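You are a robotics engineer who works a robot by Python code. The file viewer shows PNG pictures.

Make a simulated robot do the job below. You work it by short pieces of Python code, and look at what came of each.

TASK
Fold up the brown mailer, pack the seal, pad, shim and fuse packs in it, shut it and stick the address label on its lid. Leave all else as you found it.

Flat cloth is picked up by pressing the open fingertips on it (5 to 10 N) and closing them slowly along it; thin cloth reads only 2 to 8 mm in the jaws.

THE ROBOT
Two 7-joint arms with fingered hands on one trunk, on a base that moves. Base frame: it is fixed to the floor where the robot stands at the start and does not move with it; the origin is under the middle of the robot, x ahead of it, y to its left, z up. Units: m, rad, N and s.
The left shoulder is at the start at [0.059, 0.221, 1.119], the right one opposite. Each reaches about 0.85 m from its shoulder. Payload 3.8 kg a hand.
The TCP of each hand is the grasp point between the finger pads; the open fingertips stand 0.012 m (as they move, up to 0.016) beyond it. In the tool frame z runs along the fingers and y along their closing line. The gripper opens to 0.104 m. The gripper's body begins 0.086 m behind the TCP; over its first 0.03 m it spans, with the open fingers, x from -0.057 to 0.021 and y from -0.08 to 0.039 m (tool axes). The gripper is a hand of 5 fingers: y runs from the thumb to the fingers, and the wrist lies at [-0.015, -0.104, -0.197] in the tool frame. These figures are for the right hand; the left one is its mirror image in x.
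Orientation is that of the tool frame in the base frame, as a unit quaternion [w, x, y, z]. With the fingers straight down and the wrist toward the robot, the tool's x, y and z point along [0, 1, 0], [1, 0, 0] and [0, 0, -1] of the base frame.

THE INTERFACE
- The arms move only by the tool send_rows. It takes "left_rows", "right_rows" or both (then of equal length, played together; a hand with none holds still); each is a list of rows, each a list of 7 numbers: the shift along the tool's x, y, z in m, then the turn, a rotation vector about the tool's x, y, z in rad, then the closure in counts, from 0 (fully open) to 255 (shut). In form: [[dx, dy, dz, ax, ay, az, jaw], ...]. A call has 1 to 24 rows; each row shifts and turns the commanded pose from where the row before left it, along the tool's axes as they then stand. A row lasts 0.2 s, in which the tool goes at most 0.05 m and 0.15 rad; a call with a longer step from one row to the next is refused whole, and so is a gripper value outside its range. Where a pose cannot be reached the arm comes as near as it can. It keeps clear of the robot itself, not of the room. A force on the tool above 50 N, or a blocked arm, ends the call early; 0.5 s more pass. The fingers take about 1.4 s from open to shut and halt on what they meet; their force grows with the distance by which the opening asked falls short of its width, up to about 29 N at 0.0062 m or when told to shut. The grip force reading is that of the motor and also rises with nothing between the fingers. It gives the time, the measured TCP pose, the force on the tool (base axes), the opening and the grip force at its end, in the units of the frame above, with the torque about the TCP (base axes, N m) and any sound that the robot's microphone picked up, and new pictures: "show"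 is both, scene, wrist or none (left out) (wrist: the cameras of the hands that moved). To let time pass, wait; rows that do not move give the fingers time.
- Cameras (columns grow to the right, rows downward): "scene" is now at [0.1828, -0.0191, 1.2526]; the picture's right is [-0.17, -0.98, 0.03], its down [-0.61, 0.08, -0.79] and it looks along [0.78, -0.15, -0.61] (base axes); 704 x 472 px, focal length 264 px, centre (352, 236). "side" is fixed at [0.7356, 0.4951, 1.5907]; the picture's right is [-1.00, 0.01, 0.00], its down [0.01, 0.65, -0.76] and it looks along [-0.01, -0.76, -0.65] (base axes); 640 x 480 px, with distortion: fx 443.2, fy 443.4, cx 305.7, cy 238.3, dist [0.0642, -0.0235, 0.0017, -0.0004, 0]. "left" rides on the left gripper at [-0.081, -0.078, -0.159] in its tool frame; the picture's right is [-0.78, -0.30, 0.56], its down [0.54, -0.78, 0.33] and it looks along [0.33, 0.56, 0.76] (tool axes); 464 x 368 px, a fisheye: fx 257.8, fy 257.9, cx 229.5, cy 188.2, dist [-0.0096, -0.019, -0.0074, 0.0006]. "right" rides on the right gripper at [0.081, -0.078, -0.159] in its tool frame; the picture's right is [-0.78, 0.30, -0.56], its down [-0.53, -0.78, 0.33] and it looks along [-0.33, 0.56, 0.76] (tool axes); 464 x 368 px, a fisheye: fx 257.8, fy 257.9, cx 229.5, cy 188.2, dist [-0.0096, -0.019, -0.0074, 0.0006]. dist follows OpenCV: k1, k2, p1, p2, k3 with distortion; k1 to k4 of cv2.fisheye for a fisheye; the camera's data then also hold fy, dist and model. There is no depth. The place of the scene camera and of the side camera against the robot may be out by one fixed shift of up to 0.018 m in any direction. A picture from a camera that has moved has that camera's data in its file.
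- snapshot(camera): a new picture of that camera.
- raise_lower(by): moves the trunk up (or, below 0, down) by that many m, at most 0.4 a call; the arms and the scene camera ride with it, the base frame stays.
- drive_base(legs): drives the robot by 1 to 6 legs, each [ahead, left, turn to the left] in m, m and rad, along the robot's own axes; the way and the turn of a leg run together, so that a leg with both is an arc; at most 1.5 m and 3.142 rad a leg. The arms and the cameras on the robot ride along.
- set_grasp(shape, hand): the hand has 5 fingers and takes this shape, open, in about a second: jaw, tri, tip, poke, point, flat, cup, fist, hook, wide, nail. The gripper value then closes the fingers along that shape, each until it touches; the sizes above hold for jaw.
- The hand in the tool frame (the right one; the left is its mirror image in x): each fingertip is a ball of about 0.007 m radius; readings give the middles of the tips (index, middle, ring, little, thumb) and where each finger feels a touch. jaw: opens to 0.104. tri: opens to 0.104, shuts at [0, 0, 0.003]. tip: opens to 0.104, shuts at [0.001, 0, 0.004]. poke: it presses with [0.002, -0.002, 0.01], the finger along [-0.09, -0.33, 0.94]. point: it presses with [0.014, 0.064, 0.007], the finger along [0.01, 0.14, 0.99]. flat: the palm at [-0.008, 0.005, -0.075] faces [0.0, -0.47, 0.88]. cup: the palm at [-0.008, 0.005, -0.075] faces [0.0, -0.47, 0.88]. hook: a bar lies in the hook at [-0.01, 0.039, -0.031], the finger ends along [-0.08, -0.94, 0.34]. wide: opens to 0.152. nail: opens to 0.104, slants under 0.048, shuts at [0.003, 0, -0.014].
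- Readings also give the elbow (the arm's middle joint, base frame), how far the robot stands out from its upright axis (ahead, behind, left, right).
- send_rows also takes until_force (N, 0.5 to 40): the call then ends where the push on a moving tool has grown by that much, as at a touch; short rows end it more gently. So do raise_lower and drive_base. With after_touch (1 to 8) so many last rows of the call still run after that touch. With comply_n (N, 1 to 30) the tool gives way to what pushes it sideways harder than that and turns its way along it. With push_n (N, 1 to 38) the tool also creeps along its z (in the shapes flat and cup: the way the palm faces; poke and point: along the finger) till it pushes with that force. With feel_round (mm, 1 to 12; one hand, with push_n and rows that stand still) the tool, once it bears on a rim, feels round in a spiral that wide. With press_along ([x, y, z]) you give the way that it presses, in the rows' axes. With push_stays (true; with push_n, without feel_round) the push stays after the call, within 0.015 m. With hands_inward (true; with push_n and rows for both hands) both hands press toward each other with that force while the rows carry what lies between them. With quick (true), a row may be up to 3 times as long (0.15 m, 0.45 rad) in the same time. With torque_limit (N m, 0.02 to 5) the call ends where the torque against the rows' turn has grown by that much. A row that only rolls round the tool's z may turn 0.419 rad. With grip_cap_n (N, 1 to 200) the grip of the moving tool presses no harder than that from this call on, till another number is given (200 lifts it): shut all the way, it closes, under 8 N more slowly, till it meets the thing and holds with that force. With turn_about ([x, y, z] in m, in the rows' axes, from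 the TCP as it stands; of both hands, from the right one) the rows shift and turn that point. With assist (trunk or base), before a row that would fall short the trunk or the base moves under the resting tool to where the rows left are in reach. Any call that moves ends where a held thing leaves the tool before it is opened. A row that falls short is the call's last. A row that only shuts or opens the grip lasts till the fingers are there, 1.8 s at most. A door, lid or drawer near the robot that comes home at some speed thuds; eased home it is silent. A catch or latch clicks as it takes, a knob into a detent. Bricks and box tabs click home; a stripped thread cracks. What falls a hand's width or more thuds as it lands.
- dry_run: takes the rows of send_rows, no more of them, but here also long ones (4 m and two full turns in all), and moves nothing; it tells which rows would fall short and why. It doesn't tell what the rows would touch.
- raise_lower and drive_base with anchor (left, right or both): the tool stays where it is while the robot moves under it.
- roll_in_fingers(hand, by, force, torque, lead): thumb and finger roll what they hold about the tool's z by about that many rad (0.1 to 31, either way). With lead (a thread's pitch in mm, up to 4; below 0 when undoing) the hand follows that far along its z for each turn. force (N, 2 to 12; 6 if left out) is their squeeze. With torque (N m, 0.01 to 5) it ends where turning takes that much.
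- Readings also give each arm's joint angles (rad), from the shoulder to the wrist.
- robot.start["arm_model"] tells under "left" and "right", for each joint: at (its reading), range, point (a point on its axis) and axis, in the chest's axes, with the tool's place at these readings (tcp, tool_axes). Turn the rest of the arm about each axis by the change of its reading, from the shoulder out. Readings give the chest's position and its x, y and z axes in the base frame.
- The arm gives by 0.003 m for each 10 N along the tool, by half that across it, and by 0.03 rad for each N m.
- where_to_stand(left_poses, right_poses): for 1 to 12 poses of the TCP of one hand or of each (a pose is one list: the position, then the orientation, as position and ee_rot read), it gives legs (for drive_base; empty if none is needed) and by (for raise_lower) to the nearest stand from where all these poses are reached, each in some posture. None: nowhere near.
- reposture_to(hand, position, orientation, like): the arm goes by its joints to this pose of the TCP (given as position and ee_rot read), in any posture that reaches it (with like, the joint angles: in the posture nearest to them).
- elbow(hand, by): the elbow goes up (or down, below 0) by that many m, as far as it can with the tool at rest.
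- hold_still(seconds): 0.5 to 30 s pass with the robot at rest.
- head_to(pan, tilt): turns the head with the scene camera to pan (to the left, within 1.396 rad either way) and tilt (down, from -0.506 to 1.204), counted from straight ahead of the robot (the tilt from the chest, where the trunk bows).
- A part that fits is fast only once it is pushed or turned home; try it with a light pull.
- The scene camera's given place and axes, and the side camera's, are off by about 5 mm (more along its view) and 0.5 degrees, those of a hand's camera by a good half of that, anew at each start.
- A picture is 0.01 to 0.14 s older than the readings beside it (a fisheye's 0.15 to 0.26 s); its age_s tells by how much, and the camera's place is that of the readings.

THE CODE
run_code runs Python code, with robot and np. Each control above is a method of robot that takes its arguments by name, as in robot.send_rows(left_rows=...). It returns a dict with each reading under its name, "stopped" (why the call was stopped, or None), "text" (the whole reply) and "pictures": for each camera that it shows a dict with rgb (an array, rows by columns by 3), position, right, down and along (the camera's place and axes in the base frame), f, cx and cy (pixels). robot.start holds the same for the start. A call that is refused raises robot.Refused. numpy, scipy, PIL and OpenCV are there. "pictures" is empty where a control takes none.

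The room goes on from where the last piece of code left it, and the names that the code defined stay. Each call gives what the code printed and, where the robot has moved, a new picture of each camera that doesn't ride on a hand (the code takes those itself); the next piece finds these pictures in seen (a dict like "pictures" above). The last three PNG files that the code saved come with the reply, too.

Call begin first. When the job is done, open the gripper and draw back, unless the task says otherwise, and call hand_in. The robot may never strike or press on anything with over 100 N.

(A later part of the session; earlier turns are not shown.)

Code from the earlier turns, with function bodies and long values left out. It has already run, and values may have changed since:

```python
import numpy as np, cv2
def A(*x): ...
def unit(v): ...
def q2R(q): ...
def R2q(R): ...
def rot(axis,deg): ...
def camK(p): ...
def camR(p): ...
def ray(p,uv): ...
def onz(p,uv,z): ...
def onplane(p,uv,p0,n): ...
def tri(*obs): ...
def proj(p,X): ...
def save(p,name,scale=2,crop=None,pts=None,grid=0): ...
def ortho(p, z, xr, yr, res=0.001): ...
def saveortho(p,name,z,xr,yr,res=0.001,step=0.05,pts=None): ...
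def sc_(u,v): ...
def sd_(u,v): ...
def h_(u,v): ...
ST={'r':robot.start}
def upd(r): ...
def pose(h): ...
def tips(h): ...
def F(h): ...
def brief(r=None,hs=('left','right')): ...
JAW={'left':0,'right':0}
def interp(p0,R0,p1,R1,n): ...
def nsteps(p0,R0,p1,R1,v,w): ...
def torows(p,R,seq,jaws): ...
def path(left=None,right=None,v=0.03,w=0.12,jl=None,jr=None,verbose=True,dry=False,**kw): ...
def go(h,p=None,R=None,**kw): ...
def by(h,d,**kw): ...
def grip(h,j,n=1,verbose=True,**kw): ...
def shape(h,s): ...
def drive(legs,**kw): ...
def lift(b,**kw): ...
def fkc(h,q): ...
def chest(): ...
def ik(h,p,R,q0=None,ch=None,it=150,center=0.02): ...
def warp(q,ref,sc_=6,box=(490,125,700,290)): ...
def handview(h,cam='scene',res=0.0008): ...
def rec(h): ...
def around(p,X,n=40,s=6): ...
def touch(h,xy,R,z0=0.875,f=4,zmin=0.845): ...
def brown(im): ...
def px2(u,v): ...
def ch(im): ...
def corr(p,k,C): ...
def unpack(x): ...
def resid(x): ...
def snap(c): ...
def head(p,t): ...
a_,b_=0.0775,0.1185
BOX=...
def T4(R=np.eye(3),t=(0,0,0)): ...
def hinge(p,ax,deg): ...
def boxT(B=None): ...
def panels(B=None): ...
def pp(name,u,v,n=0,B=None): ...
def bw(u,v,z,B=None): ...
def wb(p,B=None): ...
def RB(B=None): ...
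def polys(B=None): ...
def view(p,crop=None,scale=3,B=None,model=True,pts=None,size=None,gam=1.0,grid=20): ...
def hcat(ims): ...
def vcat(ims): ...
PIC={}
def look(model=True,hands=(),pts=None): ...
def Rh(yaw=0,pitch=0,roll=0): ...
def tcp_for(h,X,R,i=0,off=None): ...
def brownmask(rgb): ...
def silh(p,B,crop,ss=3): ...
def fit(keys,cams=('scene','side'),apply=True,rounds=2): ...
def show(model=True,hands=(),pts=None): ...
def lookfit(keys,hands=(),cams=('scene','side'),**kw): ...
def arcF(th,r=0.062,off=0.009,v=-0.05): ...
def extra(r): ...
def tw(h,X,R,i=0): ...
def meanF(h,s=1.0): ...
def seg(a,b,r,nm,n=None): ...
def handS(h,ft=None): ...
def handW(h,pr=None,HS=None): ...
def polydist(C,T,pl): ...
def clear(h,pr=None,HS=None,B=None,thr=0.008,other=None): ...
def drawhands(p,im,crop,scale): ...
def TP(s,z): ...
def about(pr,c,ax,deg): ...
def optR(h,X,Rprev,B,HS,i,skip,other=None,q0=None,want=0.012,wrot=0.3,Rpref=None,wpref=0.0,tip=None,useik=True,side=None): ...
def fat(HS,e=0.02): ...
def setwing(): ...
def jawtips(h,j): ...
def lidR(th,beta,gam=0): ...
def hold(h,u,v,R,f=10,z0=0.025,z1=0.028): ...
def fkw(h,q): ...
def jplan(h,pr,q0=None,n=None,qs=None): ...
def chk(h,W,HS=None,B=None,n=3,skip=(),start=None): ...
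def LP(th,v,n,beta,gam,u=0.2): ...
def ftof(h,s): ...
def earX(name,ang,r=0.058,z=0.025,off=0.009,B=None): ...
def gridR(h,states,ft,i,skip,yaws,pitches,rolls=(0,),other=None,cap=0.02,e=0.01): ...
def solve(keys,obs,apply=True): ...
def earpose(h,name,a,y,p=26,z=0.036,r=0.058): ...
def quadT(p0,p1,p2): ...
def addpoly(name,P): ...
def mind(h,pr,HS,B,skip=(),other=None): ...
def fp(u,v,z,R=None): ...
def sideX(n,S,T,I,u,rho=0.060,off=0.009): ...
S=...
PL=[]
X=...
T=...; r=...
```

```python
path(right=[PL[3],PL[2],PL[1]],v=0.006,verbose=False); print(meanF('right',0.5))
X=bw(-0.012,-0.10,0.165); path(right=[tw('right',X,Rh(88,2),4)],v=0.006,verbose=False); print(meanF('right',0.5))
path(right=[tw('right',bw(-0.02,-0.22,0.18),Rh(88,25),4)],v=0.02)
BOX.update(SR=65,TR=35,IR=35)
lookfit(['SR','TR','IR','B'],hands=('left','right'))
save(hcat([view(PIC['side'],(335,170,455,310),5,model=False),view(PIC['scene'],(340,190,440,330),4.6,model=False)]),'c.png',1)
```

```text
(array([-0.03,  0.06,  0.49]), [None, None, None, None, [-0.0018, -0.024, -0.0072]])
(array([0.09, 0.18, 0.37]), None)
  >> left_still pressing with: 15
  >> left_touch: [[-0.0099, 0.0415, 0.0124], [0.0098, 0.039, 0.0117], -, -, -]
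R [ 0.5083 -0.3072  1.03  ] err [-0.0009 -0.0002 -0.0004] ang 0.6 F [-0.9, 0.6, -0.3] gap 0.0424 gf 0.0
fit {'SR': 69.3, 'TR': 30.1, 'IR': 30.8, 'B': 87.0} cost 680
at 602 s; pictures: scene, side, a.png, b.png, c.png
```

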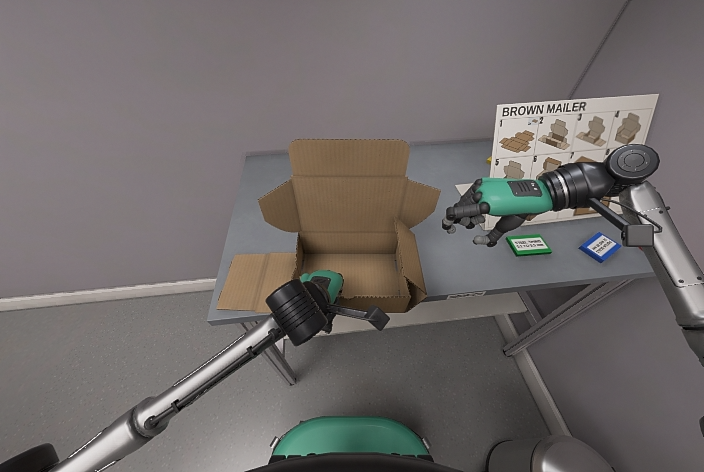

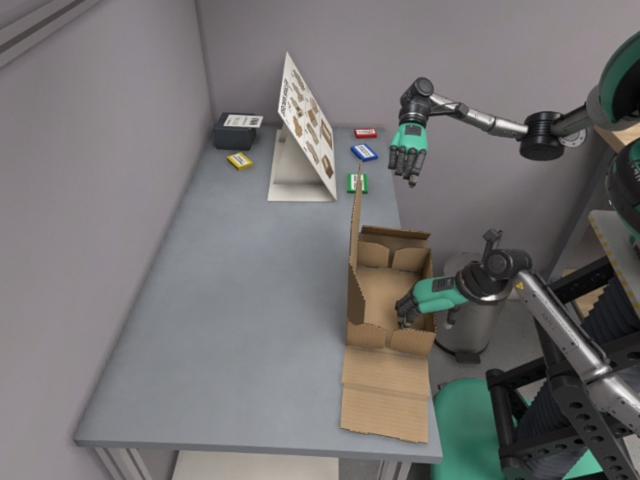

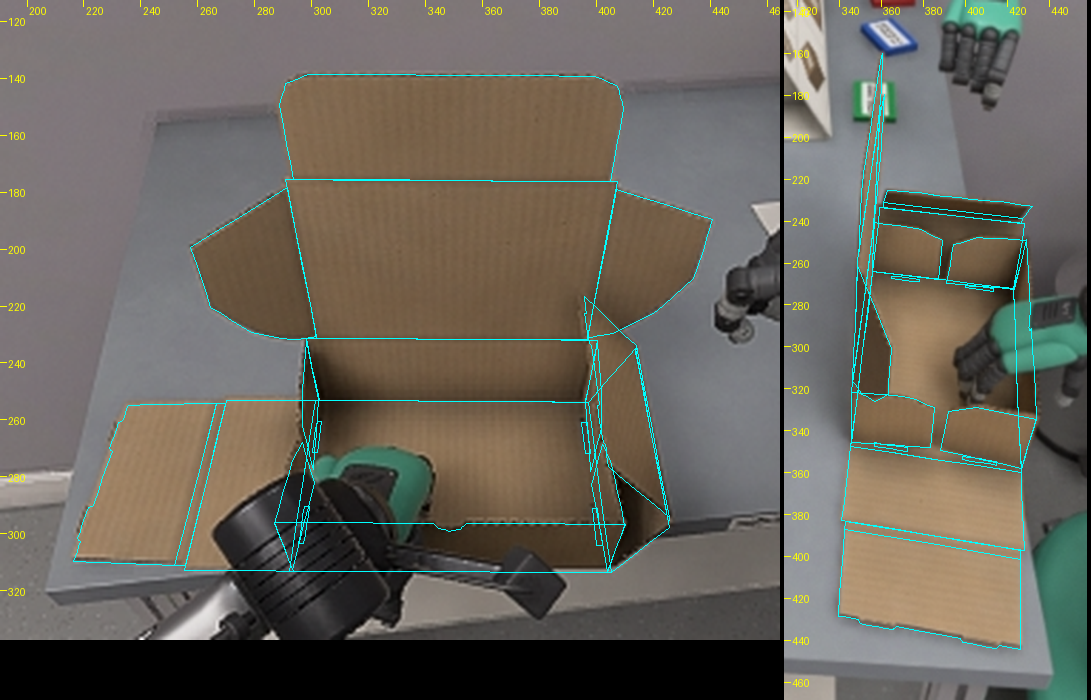

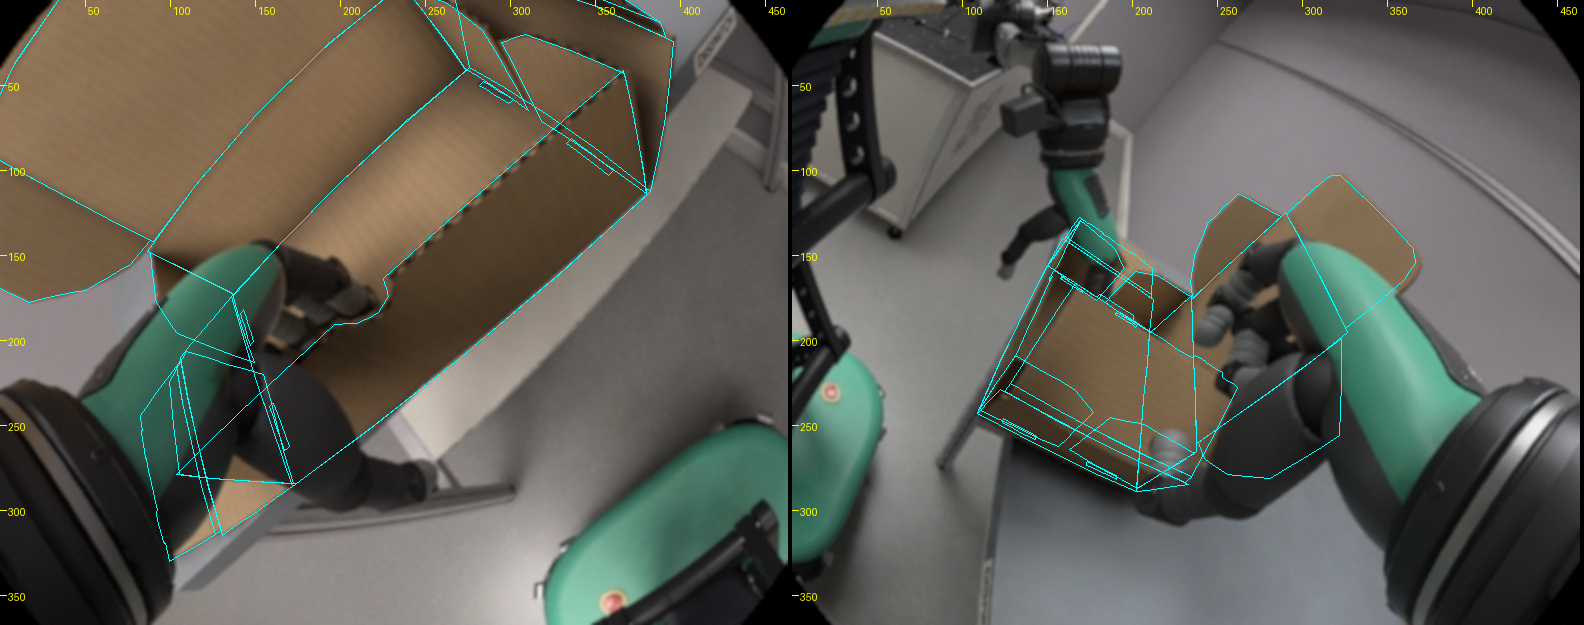

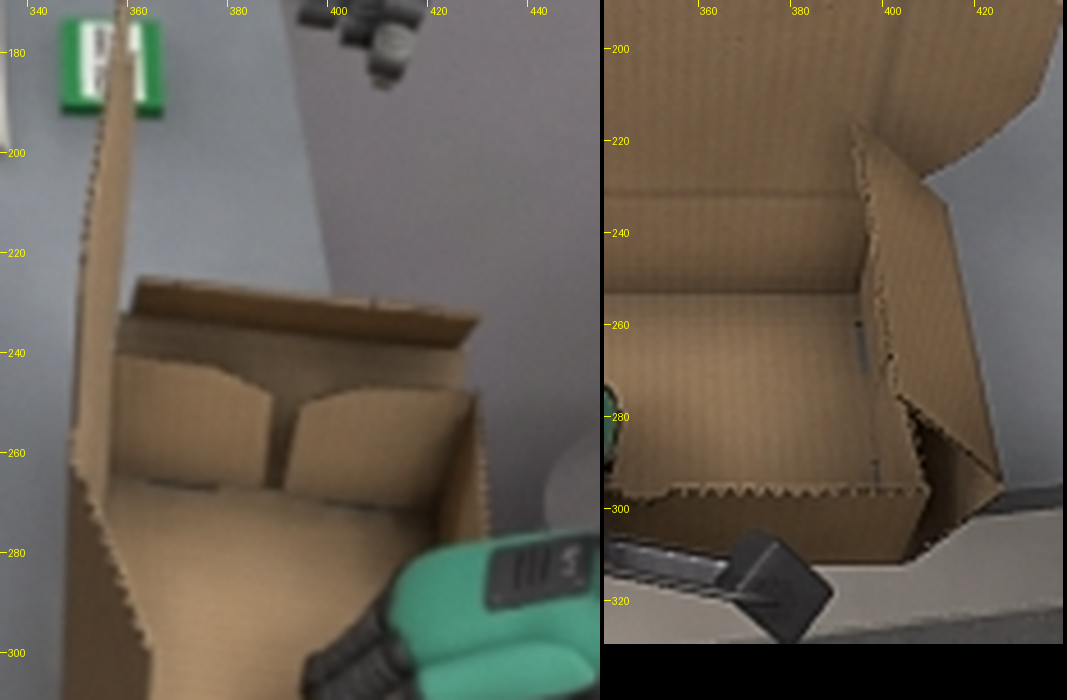

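```python
shape('right','jaw')
def pinchpose(h,n,S,phi,rt,rho,u=-0.012,gt=0.009,gf=0.009):
    s=1 if n=='L' else -1; B=dict(BOX); B.update({'S'+n:S,'T'+n:phi/2,'I'+n:phi/2})
    Xt=wb(pp('S'+n,u,s*(b_+rt),-gt,B)); Xf=wb(pp('I'+n,u,s*(0.2035+rho),-gf,B))
    dv=-s*(Xf[1]-Xt[1]); dz=Xf[2]-Xt[2]; d=np.hypot(dv,dz); pt=np.degrees(np.arctan2(dz,dv)); j=float(np.clip((0.119-d)/0.000405,0,255))
    R=Rh(-s*90,pt); ft=jawtips(h,j); P=bw(*Xt)-R@ft[4]
    return (P,R,j),B,pt,handS(h,ft)
SEQ=[(69,61,0.04,0.058,0.02,0.024),(78,61,0.045,0.06,0.009,0.022),(88,62,0.05,0.06,0.009,0.016),(89,75,0.052,0.058,0.009,0.009),(89,90,0.054,0.055,0.009,0.009),(89,105,0.054,0.052,0.009,0.009),(89,120,0.052,0.05,0.009,0.009),(89,135,0.048,0.048,0.009,0.009),(89,150,0.043,0.047,0.009,0.009),(89,165,0.038,0.046,0.009,0.009),(89,178,0.035,0.045,0.008,0.008)]
PL=[]
for S,phi,rt,rho,gt,gf in SEQ:
    w,B,pt,HS=pinchpose('right','R',S,phi,rt,rho,gt=gt,gf=gf); PL.append(w); print(S,phi,'pitch %.0f j %.0f'%(pt,w[2]),clear('right',w[:2],HS,B))
pre=(PL[0][0]+RB()@A(0,-0.05,0.03),PL[0][1])
chk('right',[pre,PL[0]]); r=path(right=[pre]+PL,dry=True)
```

```text
69 61 pitch 77 j 16 table:wrist -2 | other:idx3-palm 130
78 61 pitch 70 j 39 SR:thumb3 -1 | other:idx3-palm 107
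88 62 pitch 54 j 57 eFR:thumb3 8 | SR:thumb3 -1 | IR:idx3 4,mid3 5 | other:idx3-palm 78
89 75 pitch 40 j 79 eFR:thumb3 7 | SR:thumb3 -1 | IR:idx3 -3,mid3 -2,ring3 1 | other:idx3-palm 64
89 90 pitch 29 j 98 eFR:thumb3 7 | SR:thumb3 -1 | IR:idx3 -2,mid3 -2,ring3 1 | other:idx2-palm 57
89 105 pitch 20 j 117 eFR:thumb3 7 | SR:thumb3 -1 | IR:idx3 -2,mid3 -2,ring3 1 | other:idx2-palm 54
89 120 pitch 11 j 134 eFR:thumb3 7 | SR:thumb3 -1 | IR:idx3 -2,mid3 -2,ring3 1 | other:idx1-palm 53
89 135 pitch 6 j 153 eFR:thumb3 7 | SR:thumb3 -1 | IR:idx3 -2,mid3 -2,ring3 1 | other:idx1-palm 53
89 150 pitch 1 j 175 eFR:thumb3 7 | SR:thumb3 -1 | IR:idx3 -2,mid3 -2,ring3 1 | other:idx1-palm 58
89 165 pitch -2 j 201 eFR:thumb3 7 | SR:thumb3 -1 | IR:idx3 -2,mid3 -1,ring3 1 | other:idx1-idx1 65
89 178 pitch -5 j 230 eFR:idx3 1,mid3 1,thumb3 6 | eBR:ring3 2,mid3 2,lit3 5 | SR:thumb3 -2,thumb1 6,idx3 7 | TR:thumb1 6,thumb2 8 | IR:idx3 -2,mid3 -2,ring3 -1 | other:mid1-idx1 72
closest: [('table', -2, 1), ('IR', 10, 1), ('SR', 11, 1), ('green', 27, 1), ('TR', 29, 1)]
every row is in reach
right fingertips at the last pose, as now bent (base frame): [[0.531, -0.177, 0.882], [0.547, -0.184, 0.881], [0.564, -0.185, 0.884], [0.578, -0.194, 0.901], [0.516, -0.294, 0.892]]
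at 603 s; pictures: scene, side
```

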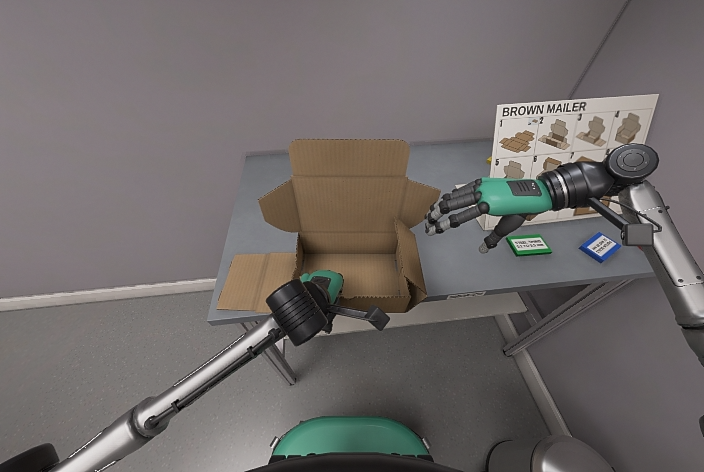

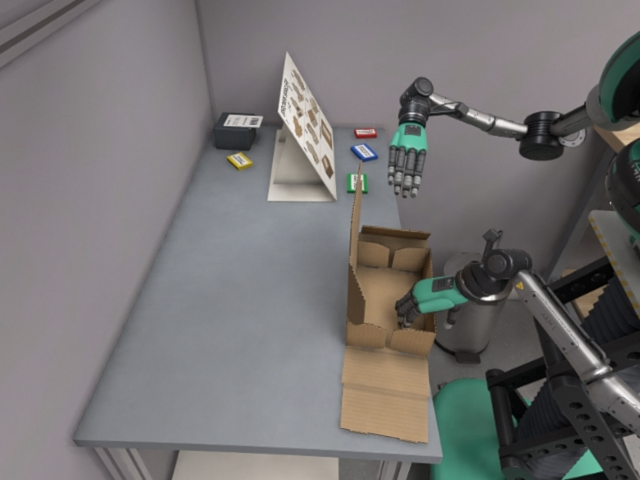

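```python
def fingerpose(h,n,S,phi,rho,gf,pt,j,u=-0.012):
    s=1 if n=='L' else -1; B=dict(BOX); B.update({'S'+n:S,'T'+n:phi/2,'I'+n:phi/2})
    X=pp('I'+n,u,s*(0.2035+rho),-gf,B); R=Rh(-s*90,pt); ft=jawtips(h,j); return (X-R@(ft[1]*A(0,1,1)),R,j),B,handS(h,ft)
P0=[]
for a in ((69,61,0.056,0.03,40,0),(69,61,0.056,0.011,40,0),(78,63,0.057,0.010,40,10),(86,67,0.058,0.010,40,50)):
    w,B,HS=fingerpose('right','R',*a); P0.append(w); print(a,clear('right',w[:2],HS,B))
chk('right',P0[:1]); r=path(right=P0+PL[3:],dry=True)
if 'every row' in r['text']:
    grip('right',0,grip_cap_n=20,verbose=False)
    path(right=P0[:1],v=0.015)
    for w,nm in zip(P0[1:]+PL[3:8],('a','b','c',75,90,105,120,135)):
        r=path(right=[w],v=0.005,w=0.05,verbose=False); f,t=meanF('right',0.5); print(nm,f@RB(),t,ST['r']['right_gripper_force'],ST['r']['right_finger_gap'])
        if np.linalg.norm(f)>7: break
    BOX.update(SR=89,TR=67,IR=67)
    lookfit(['x','y','yaw','B'],hands=('left','right'))
    save(hcat([view(PIC['side'],(335,170,455,310),5,model=False),view(PIC['scene'],(340,190,440,330),4.6,model=False)]),'c.png',1)
```

```text
(69, 61, 0.056, 0.03, 40, 0) other:idx3-palm 138
(69, 61, 0.056, 0.011, 40, 0) IR:idx3 1,mid3 2,ring3 4 | other:idx3-palm 121
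(78, 63, 0.057, 0.01, 40, 10) IR:idx3 0,mid3 1,ring3 4 | other:idx3-palm 99
(86, 67, 0.058, 0.01, 40, 50) IR:idx3 0,mid3 1,ring3 4 | other:idx3-palm 77
closest: [('IR', 20, 0), ('WR', 41, 0), ('TR', 47, 0), ('SR', 55, 0), ('table', 59, 0)]
every row is in reach
right fingertips at the last pose, as now bent (base frame): [[0.531, -0.177, 0.882], [0.548, -0.184, 0.881], [0.564, -0.185, 0.884], [0.578, -0.194, 0.901], [0.516, -0.294, 0.892]]
  >> left_still pressing with: 15
  >> left_touch: [[-0.0098, 0.0412, 0.0119], [0.0102, 0.0383, 0.012], -, -, -]
R [ 0.5125 -0.3007  0.9576] err [-0.0035 -0.     -0.001 ] ang 0.7 F [-0.2, -0.6, 0.6] gap 0.104 gf 0.1
a [-0.0737 -0.3185  0.44  ] None 0.1 0.104
b [0.1357 0.1469 0.54  ] None 0.0 0.0959
c [ 0.1481 -0.3083  0.32  ] None 0.0 0.0846
75 [-0.2207 -5.002   2.75  ] [[0.0059, 0.0317, 0.0106], None, None, None, [-0.0001, -0.0338, 0.0075]] 0.5 0.0584
90 [0.2808 0.021  0.79  ] [None, [-0.0107, 0.0393, 0.0125], None, None, None] 0.1 0.063
105 [-0.3224 -1.4012  2.29  ] [[0.0056, 0.0269, 0.009], [-0.0135, 0.0305, 0.0119], None, None, [0.0004, -0.0253, 0.0048]] 0.7 0.0467
120 [0.094  0.4849 1.65  ] [[0.0062, 0.0283, 0.0089], [-0.0143, 0.0335, 0.0116], None, None, None] 0.0 0.0498
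135 [-0.3404  0.3035  2.08  ] [[0.0054, 0.0214, 0.008], [-0.0122, 0.0239, 0.0096], None, None, [0.0003, -0.0175, 0.003]] 1.6 0.0378
fit {'x': 0.5602, 'y': -0.1266, 'yaw': -10.4, 'B': 87.0} cost 683
at 620 s; pictures: scene, side, a.png, b.png, c.png
```

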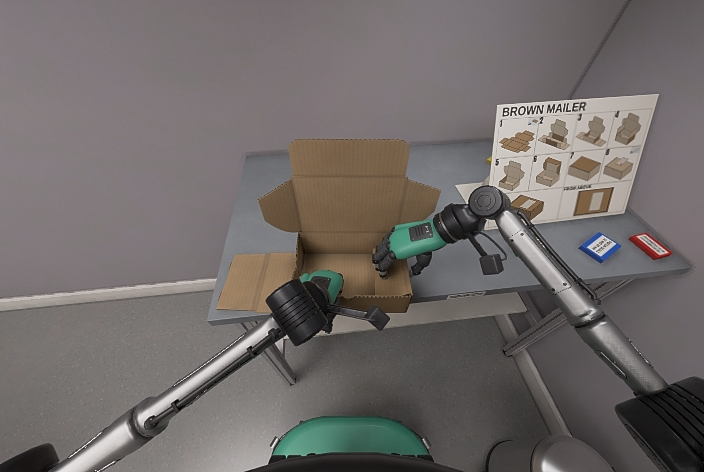

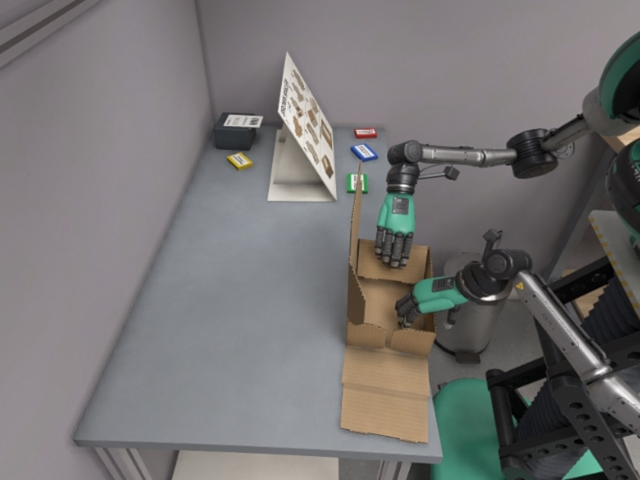

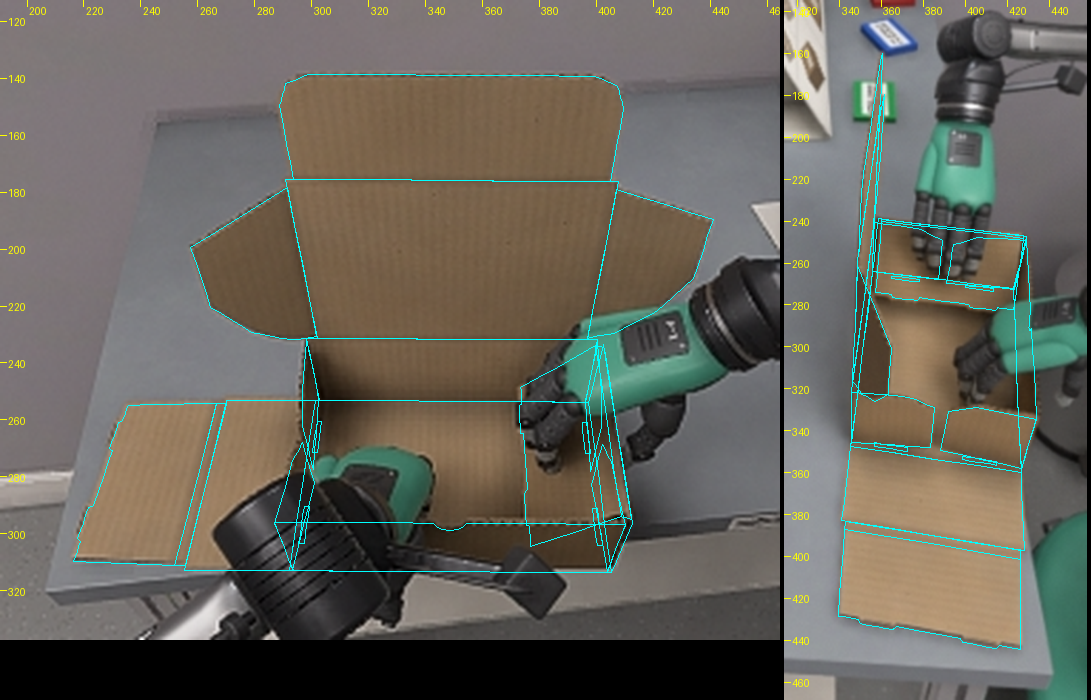

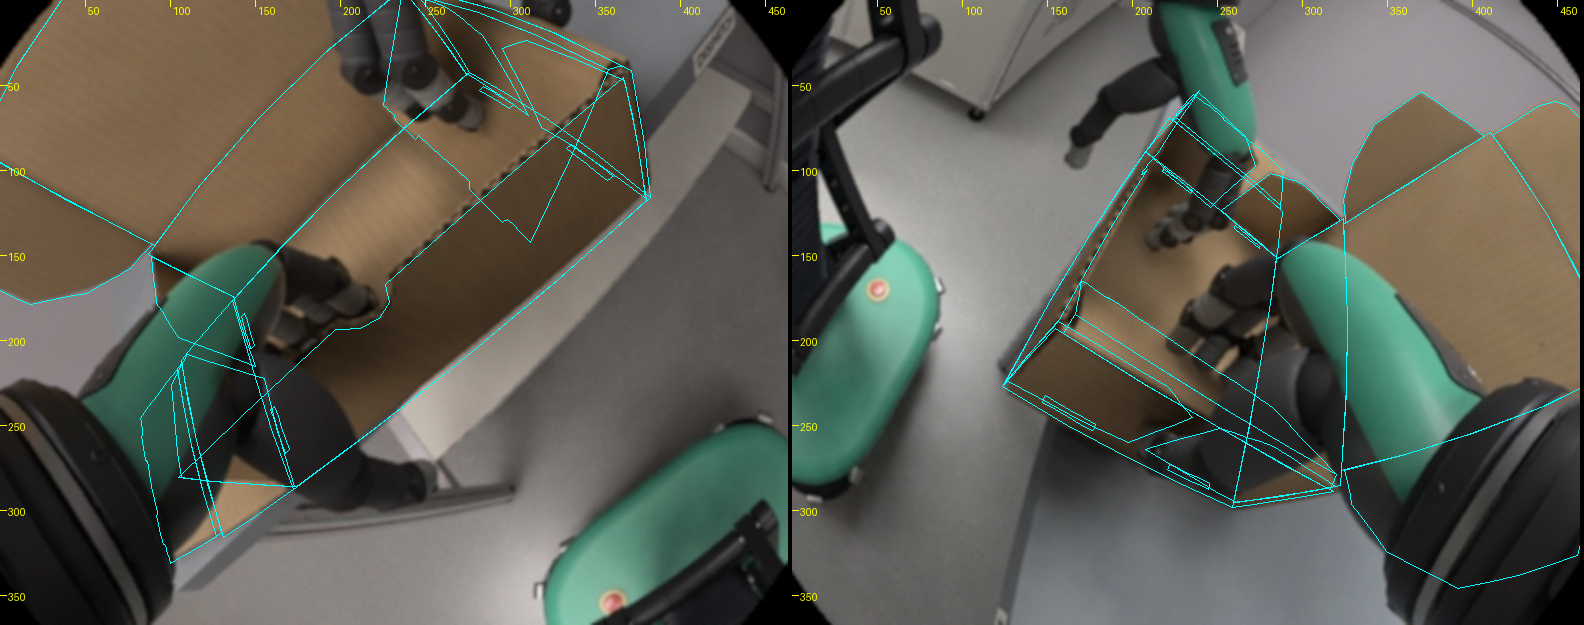

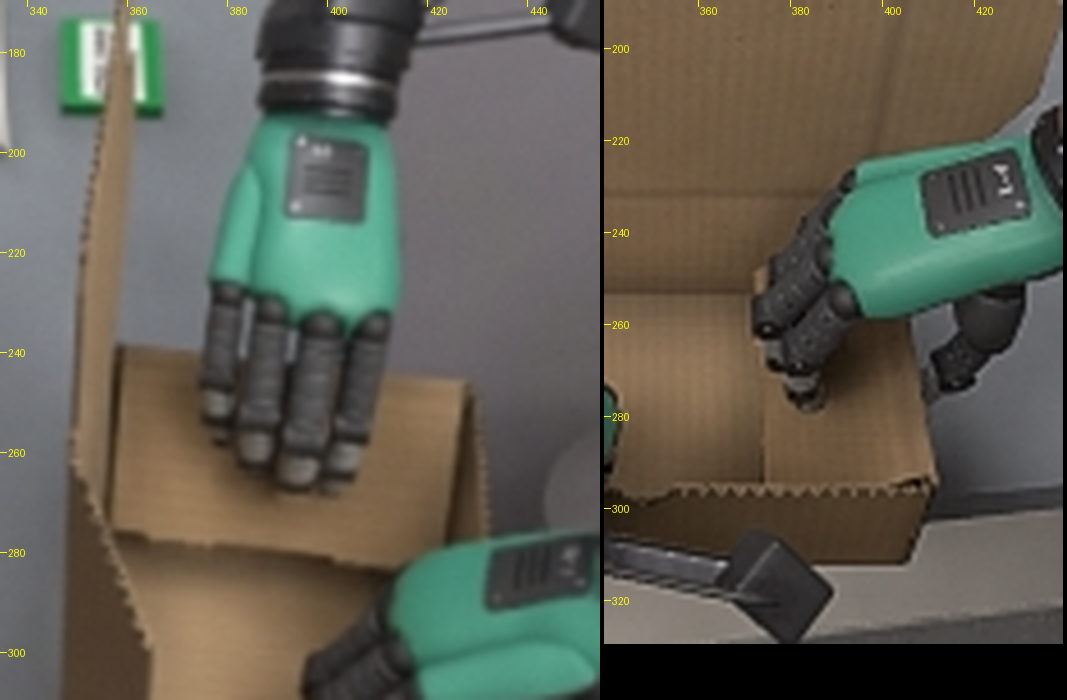

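```python
for w,nm in zip(PL[8:],(150,165,178)):
    r=path(right=[w],v=0.004,w=0.04); f,t=meanF('right',0.5); extra(ST['r']) if 'sound' in ST['r']['text'] else 0; print(nm,f@RB(),t,ST['r']['right_gripper_force'],ST['r']['right_finger_gap'])
    if np.linalg.norm(f)>9: break
BOX.update(SR=90,TR=88,IR=88)
lookfit(['x','y','yaw','B'],hands=('left','right'))
save(hcat([view(PIC['side'],(335,170,455,310),5,model=False),view(PIC['scene'],(340,190,440,330),4.6,model=False)]),'c.png',1)
```

```text
>> left_still pressing with: 15
  >> left_touch: [[-0.0106, 0.0417, 0.0112], [0.0103, 0.0387, 0.0124], -, -, -]
  >> right_touch: [[0.0058, 0.0186, 0.0053], -, [-0.0269, 0.016, 0.0027], -, [-0.0001, -0.014, 0.0025]]
R [ 0.5292 -0.2277  0.8979] err [-0.0004 -0.0008 -0.0003] ang 0.6 F [-0.5, 0.8, 1.6] gap 0.0338 gf 6.4
150 [-0.4074  0.2811  1.97  ] [[0.0062, 0.0184, 0.0065], None, [-0.0274, 0.0163, 0.0027], None, [0.0005, -0.0134, 0.0022]] 2.8 0.0311
  >> left_still pressing with: 15
  >> left_touch: [[-0.0104, 0.042, 0.0123], [0.0093, 0.0377, 0.0114], -, -, -]
  >> right_touch: [[0.0062, 0.0136, 0.005], [-0.0103, 0.0141, 0.0053], [-0.0282, 0.0131, 0.0023], -, [-0.0003, -0.0087, 0.001]]
R [ 0.5293 -0.2306  0.8941] err [0.0006 0.0012 0.0018] ang 0.5 F [-0.7, -2.4, 5.9] gap 0.0256 gf 17.5
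165 [-0.6055 -2.1852  7.11  ] [[0.0061, 0.0131, 0.0051], [-0.0112, 0.013, 0.0049], [-0.0285, 0.0125, 0.0008], None, [0.0003, -0.0104, 0.0006]] 9.9 0.023
  >> left_still pressing with: 15
  >> left_touch: [-, [0.0103, 0.0387, 0.012], -, -, -]
  >> right_touch: [[0.0062, 0.0138, 0.0049], [-0.0131, 0.0156, 0.0068], [-0.0267, 0.0124, 0.0012], -, [0.0007, -0.009, 0.0006]]
R [ 0.5294 -0.2334  0.895 ] err [0.0016 0.0031 0.0059] ang 0.8 F [-0.8, 5.1, 15.0] gap 0.0224 gf 20.3
178 [-1.5715  5.4051 15.64  ] [[0.0062, 0.0145, 0.0037], [-0.0129, 0.0159, 0.0071], [-0.0274, 0.0134, 0.0001], None, [0.0003, -0.0086, 0.0017]] 20.1 0.0223
fit {'x': 0.56, 'y': -0.1269, 'yaw': -10.3, 'B': 86.9} cost 652
at 624 s; pictures: scene, side, a.png, b.png, c.png
```

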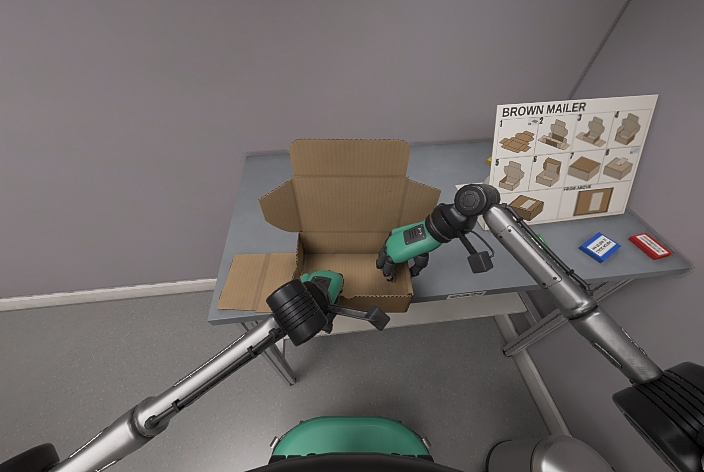

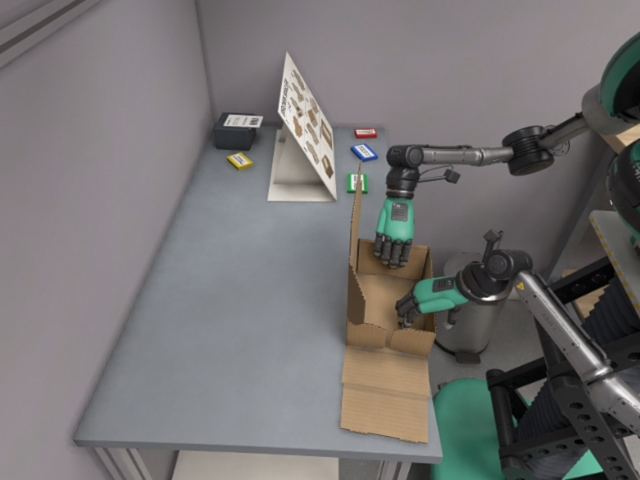

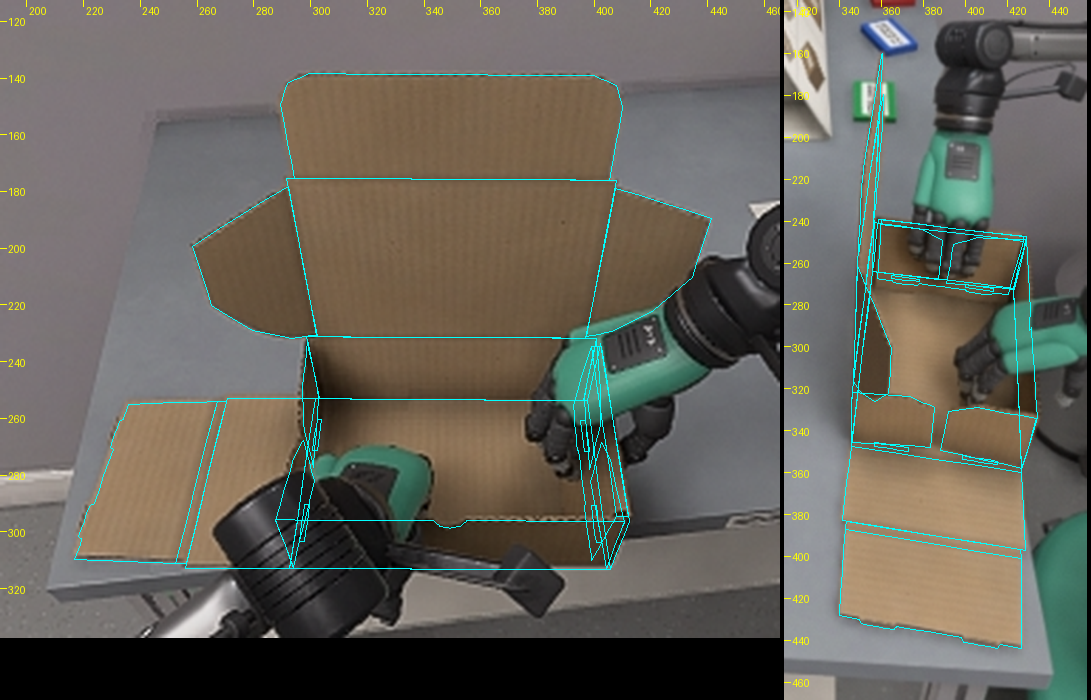

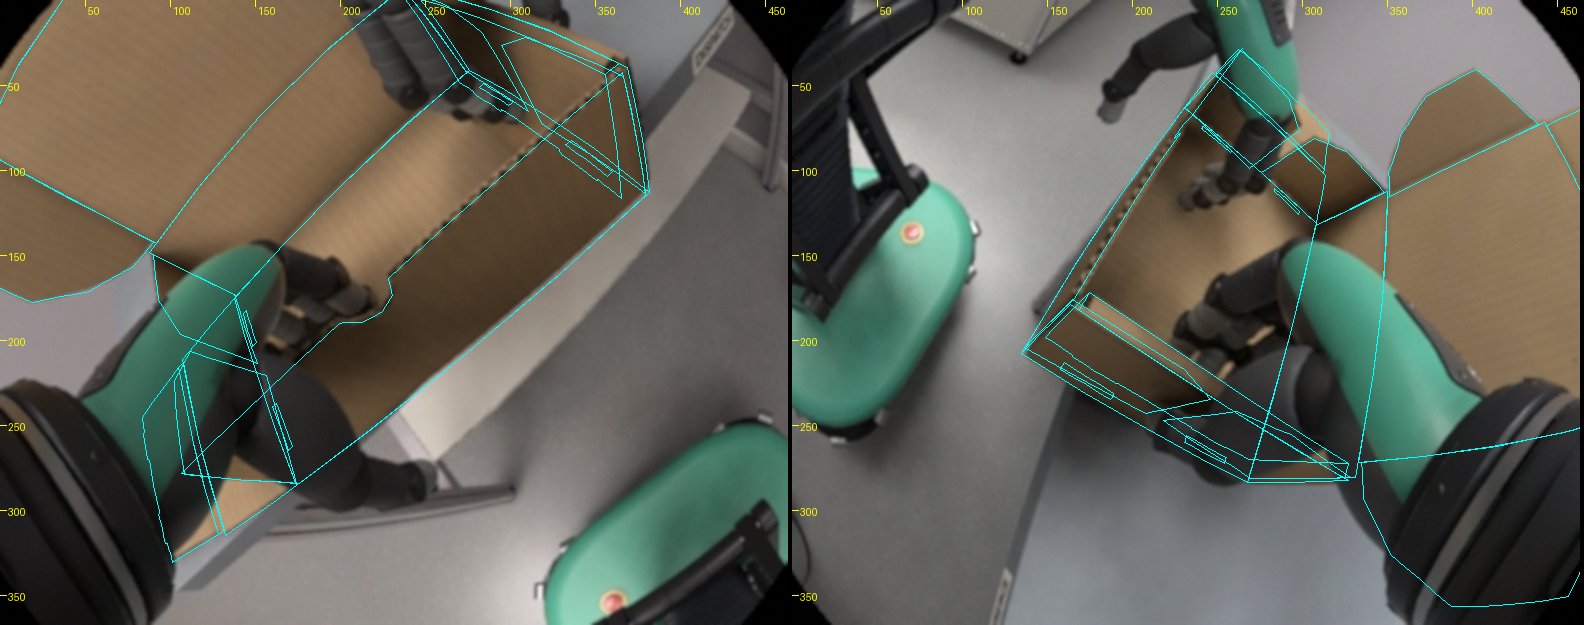

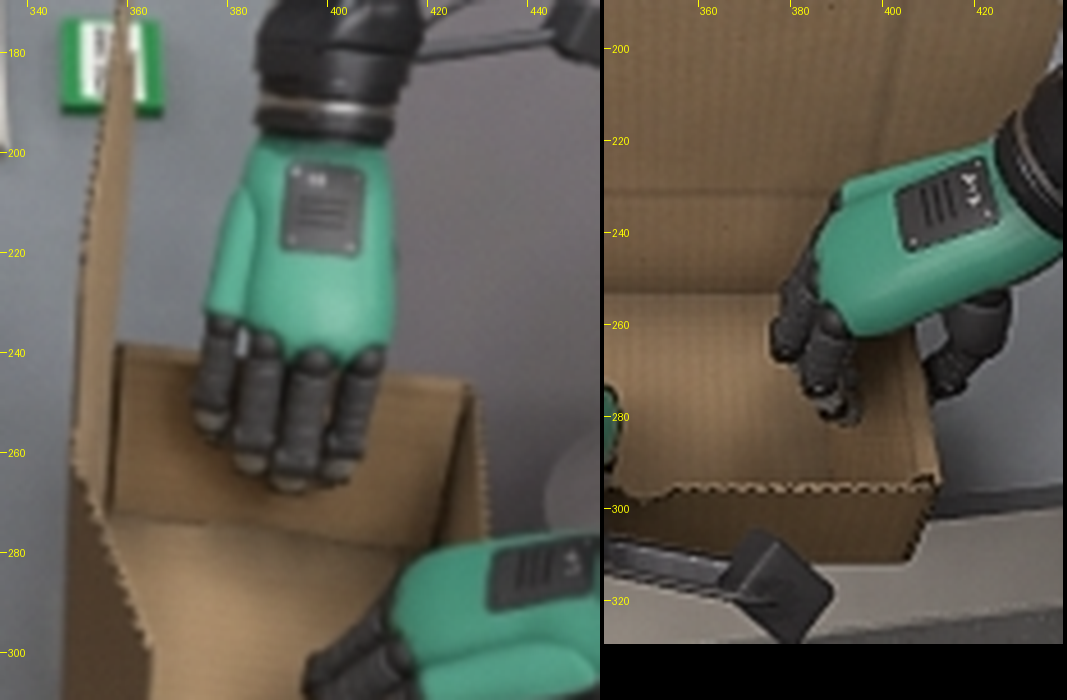

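```python
def rel(h,d,n=2,j=None,**kw):
    """shift the commanded pose by d (box axes), not referenced to the measured pose"""
    R=pose(h)[1]; t=R.T@RB()@A(d)/n
    if j is not None: JAW[h]=j
    r=upd(robot.send_rows(**{h+'_rows':[[float(x) for x in t]+[0,0,0,int(JAW[h])]]*n+[[0,0,0,0,0,0,int(JAW[h])]]*3},**kw))
    print('tcp',wb(pose(h)[0]),'F',(A(r[h+'_mean force'])@RB()).round(1) if h+'_mean force' in r else F(h),'gap',r[h+'_finger_gap'],'gf',r[h+'_gripper_force'],r['stopped'],[l for l in r['text'].split('\n') if 'sound' in l.lower() or 'click' in l.lower()])
    return r
for i in range(3):
    r=rel('right',(0,0.0005,0.002))
    if F('right')[2]<-2: break
print(r['text'])
```

```text
tcp [-0.011  -0.1107  0.0441] F [-1.4  4.1 11.3] gap 0.0223 gf 19.8 None []
tcp [-0.0113 -0.1108  0.0442] F [0.3 4.4 9.2] gap 0.0221 gf 20.4 None []
tcp [-0.0113 -0.1108  0.0444] F [-0.7  3.6  5.7] gap 0.0217 gf 19.7 None []
time: 628.4
left_position: [0.4924, -0.0786, 0.8658]
left_ee_rot: [-0.014, 0.811, 0.585, -0.013]
left_contact_force: [2.1, -0.4, 16.2]
left_mean force: [2.17, -0.08, 16.09]
left_still pressing with: 15
left_moment: [-0.06, -0.64, -0.04]
left_finger_gap: 0.0631
left_gripper_force: 0.1
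left_shape: jaw
left_fingertips: [[-0.0062, 0.0377, 0.0045], [0.0118, 0.0398, 0.0033], [0.028, 0.0389, 0.0001], [0.0425, 0.0416, -0.0117], [0.0002, -0.0386, 0.0037]]
left_touch: [[-0.0097, 0.0411, 0.0114], [0.0101, 0.0386, 0.0121], -, -, -]
left_joint angles: [0.141, 0.469, -0.855, 2.133, -0.044, -1.403, 0.827]
left_elbow: [0.267, 0.2605, 1.0119]
right_position: [0.5291, -0.2339, 0.8954]
right_ee_rot: [-0.003, 0.087, 0.996, -0.037]
right_contact_force: [-0.7, 3.5, 5.5]
right_mean force: [-0.08, 3.63, 5.73]
right_moment: [0.19, -0.06, 0.06]
right_finger_gap: 0.0217
right_gripper_force: 19.7
right_shape: jaw
right_fingertips: [[0.0057, 0.0178, 0.0043], [-0.0107, 0.0191, 0.0025], [-0.0268, 0.0166, -0.0011], [-0.0431, 0.0157, -0.0121], [-0.0003, -0.0138, 0.0023]]
right_touch: [[0.0057, 0.0141, 0.0052], [-0.0118, 0.0149, 0.0072], [-0.0267, 0.0121, 0.0011], -, [-0.0004, -0.0077, 0.0006]]
right_joint angles: [0.424, 0.52, -0.532, 1.731, 1.131, -1.484, -0.983]
right_elbow: [0.2211, -0.4296, 1.0481]
right joints allow a turn about the tool's z of: [2.793, -2.443]
trunk travel left (down, up): [-0.351, 0.106]
robot x, y, heading: [0.1418, -0.0524, -0.178]
stands out: [0.477, 0.381, 0.399, 0.43]
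chest position: [0.1192, -0.0506, 1.2809]
chest axes: [[0.984, -0.1758, -0.0294], [0.1758, 0.9844, -0.0005], [0.029, -0.0047, 0.9996]]
head pan, tilt: [0.0, 0.848]
at 628 s; pictures: scene, side
```

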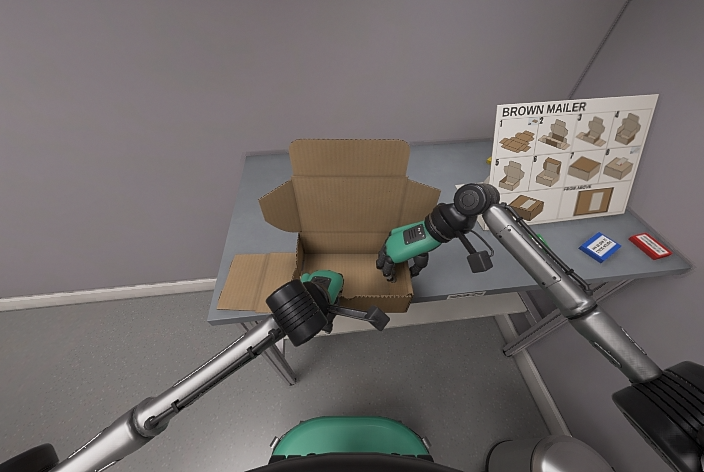

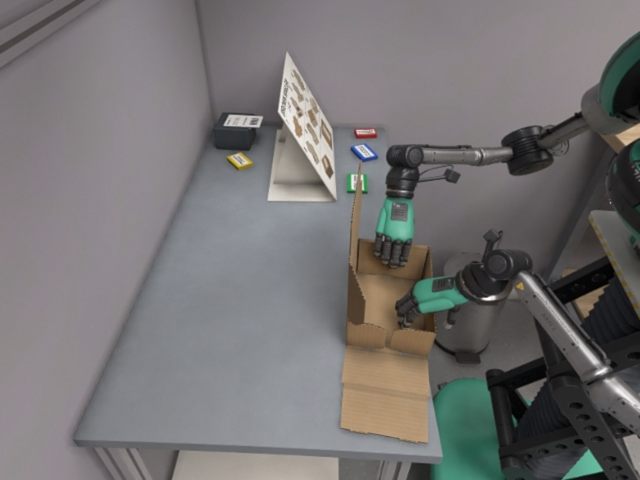

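```python
for i in range(5):
    r=rel('right',(0,0.0003,0.0015))
    if F('right')[2]<-2.5 or r['right_finger_gap']<0.013: break
look(hands=('left','right'))
save(hcat([view(PIC['side'],(345,220,445,300),7,model=False),view(PIC['scene'],(370,230,430,320),7,model=False),view(PIC['left'],(250,10,400,130),4,model=False)]),'c.png',1)
```

```text
tcp [-0.0115 -0.1105  0.0445] F [-0.6  2.5  2.3] gap 0.0217 gf 19.9 None []
tcp [-0.0117 -0.1102  0.045 ] F [-0.9  3.6 -0.1] gap 0.0189 gf 20.0 None []
tcp [-0.0117 -0.1103  0.0453] F [-0.1  3.2  0. ] gap 0.0187 gf 19.4 None []
tcp [-0.012  -0.1106  0.0467] F [-1.8  1.7 -2. ] gap 0.018 gf 19.7 None []
tcp [-0.0117 -0.1109  0.0493] F [-1.5  0.7 -2.4] gap 0.0158 gf 20.2 None []
at 634 s; pictures: scene, side, a.png, b.png, c.png
```

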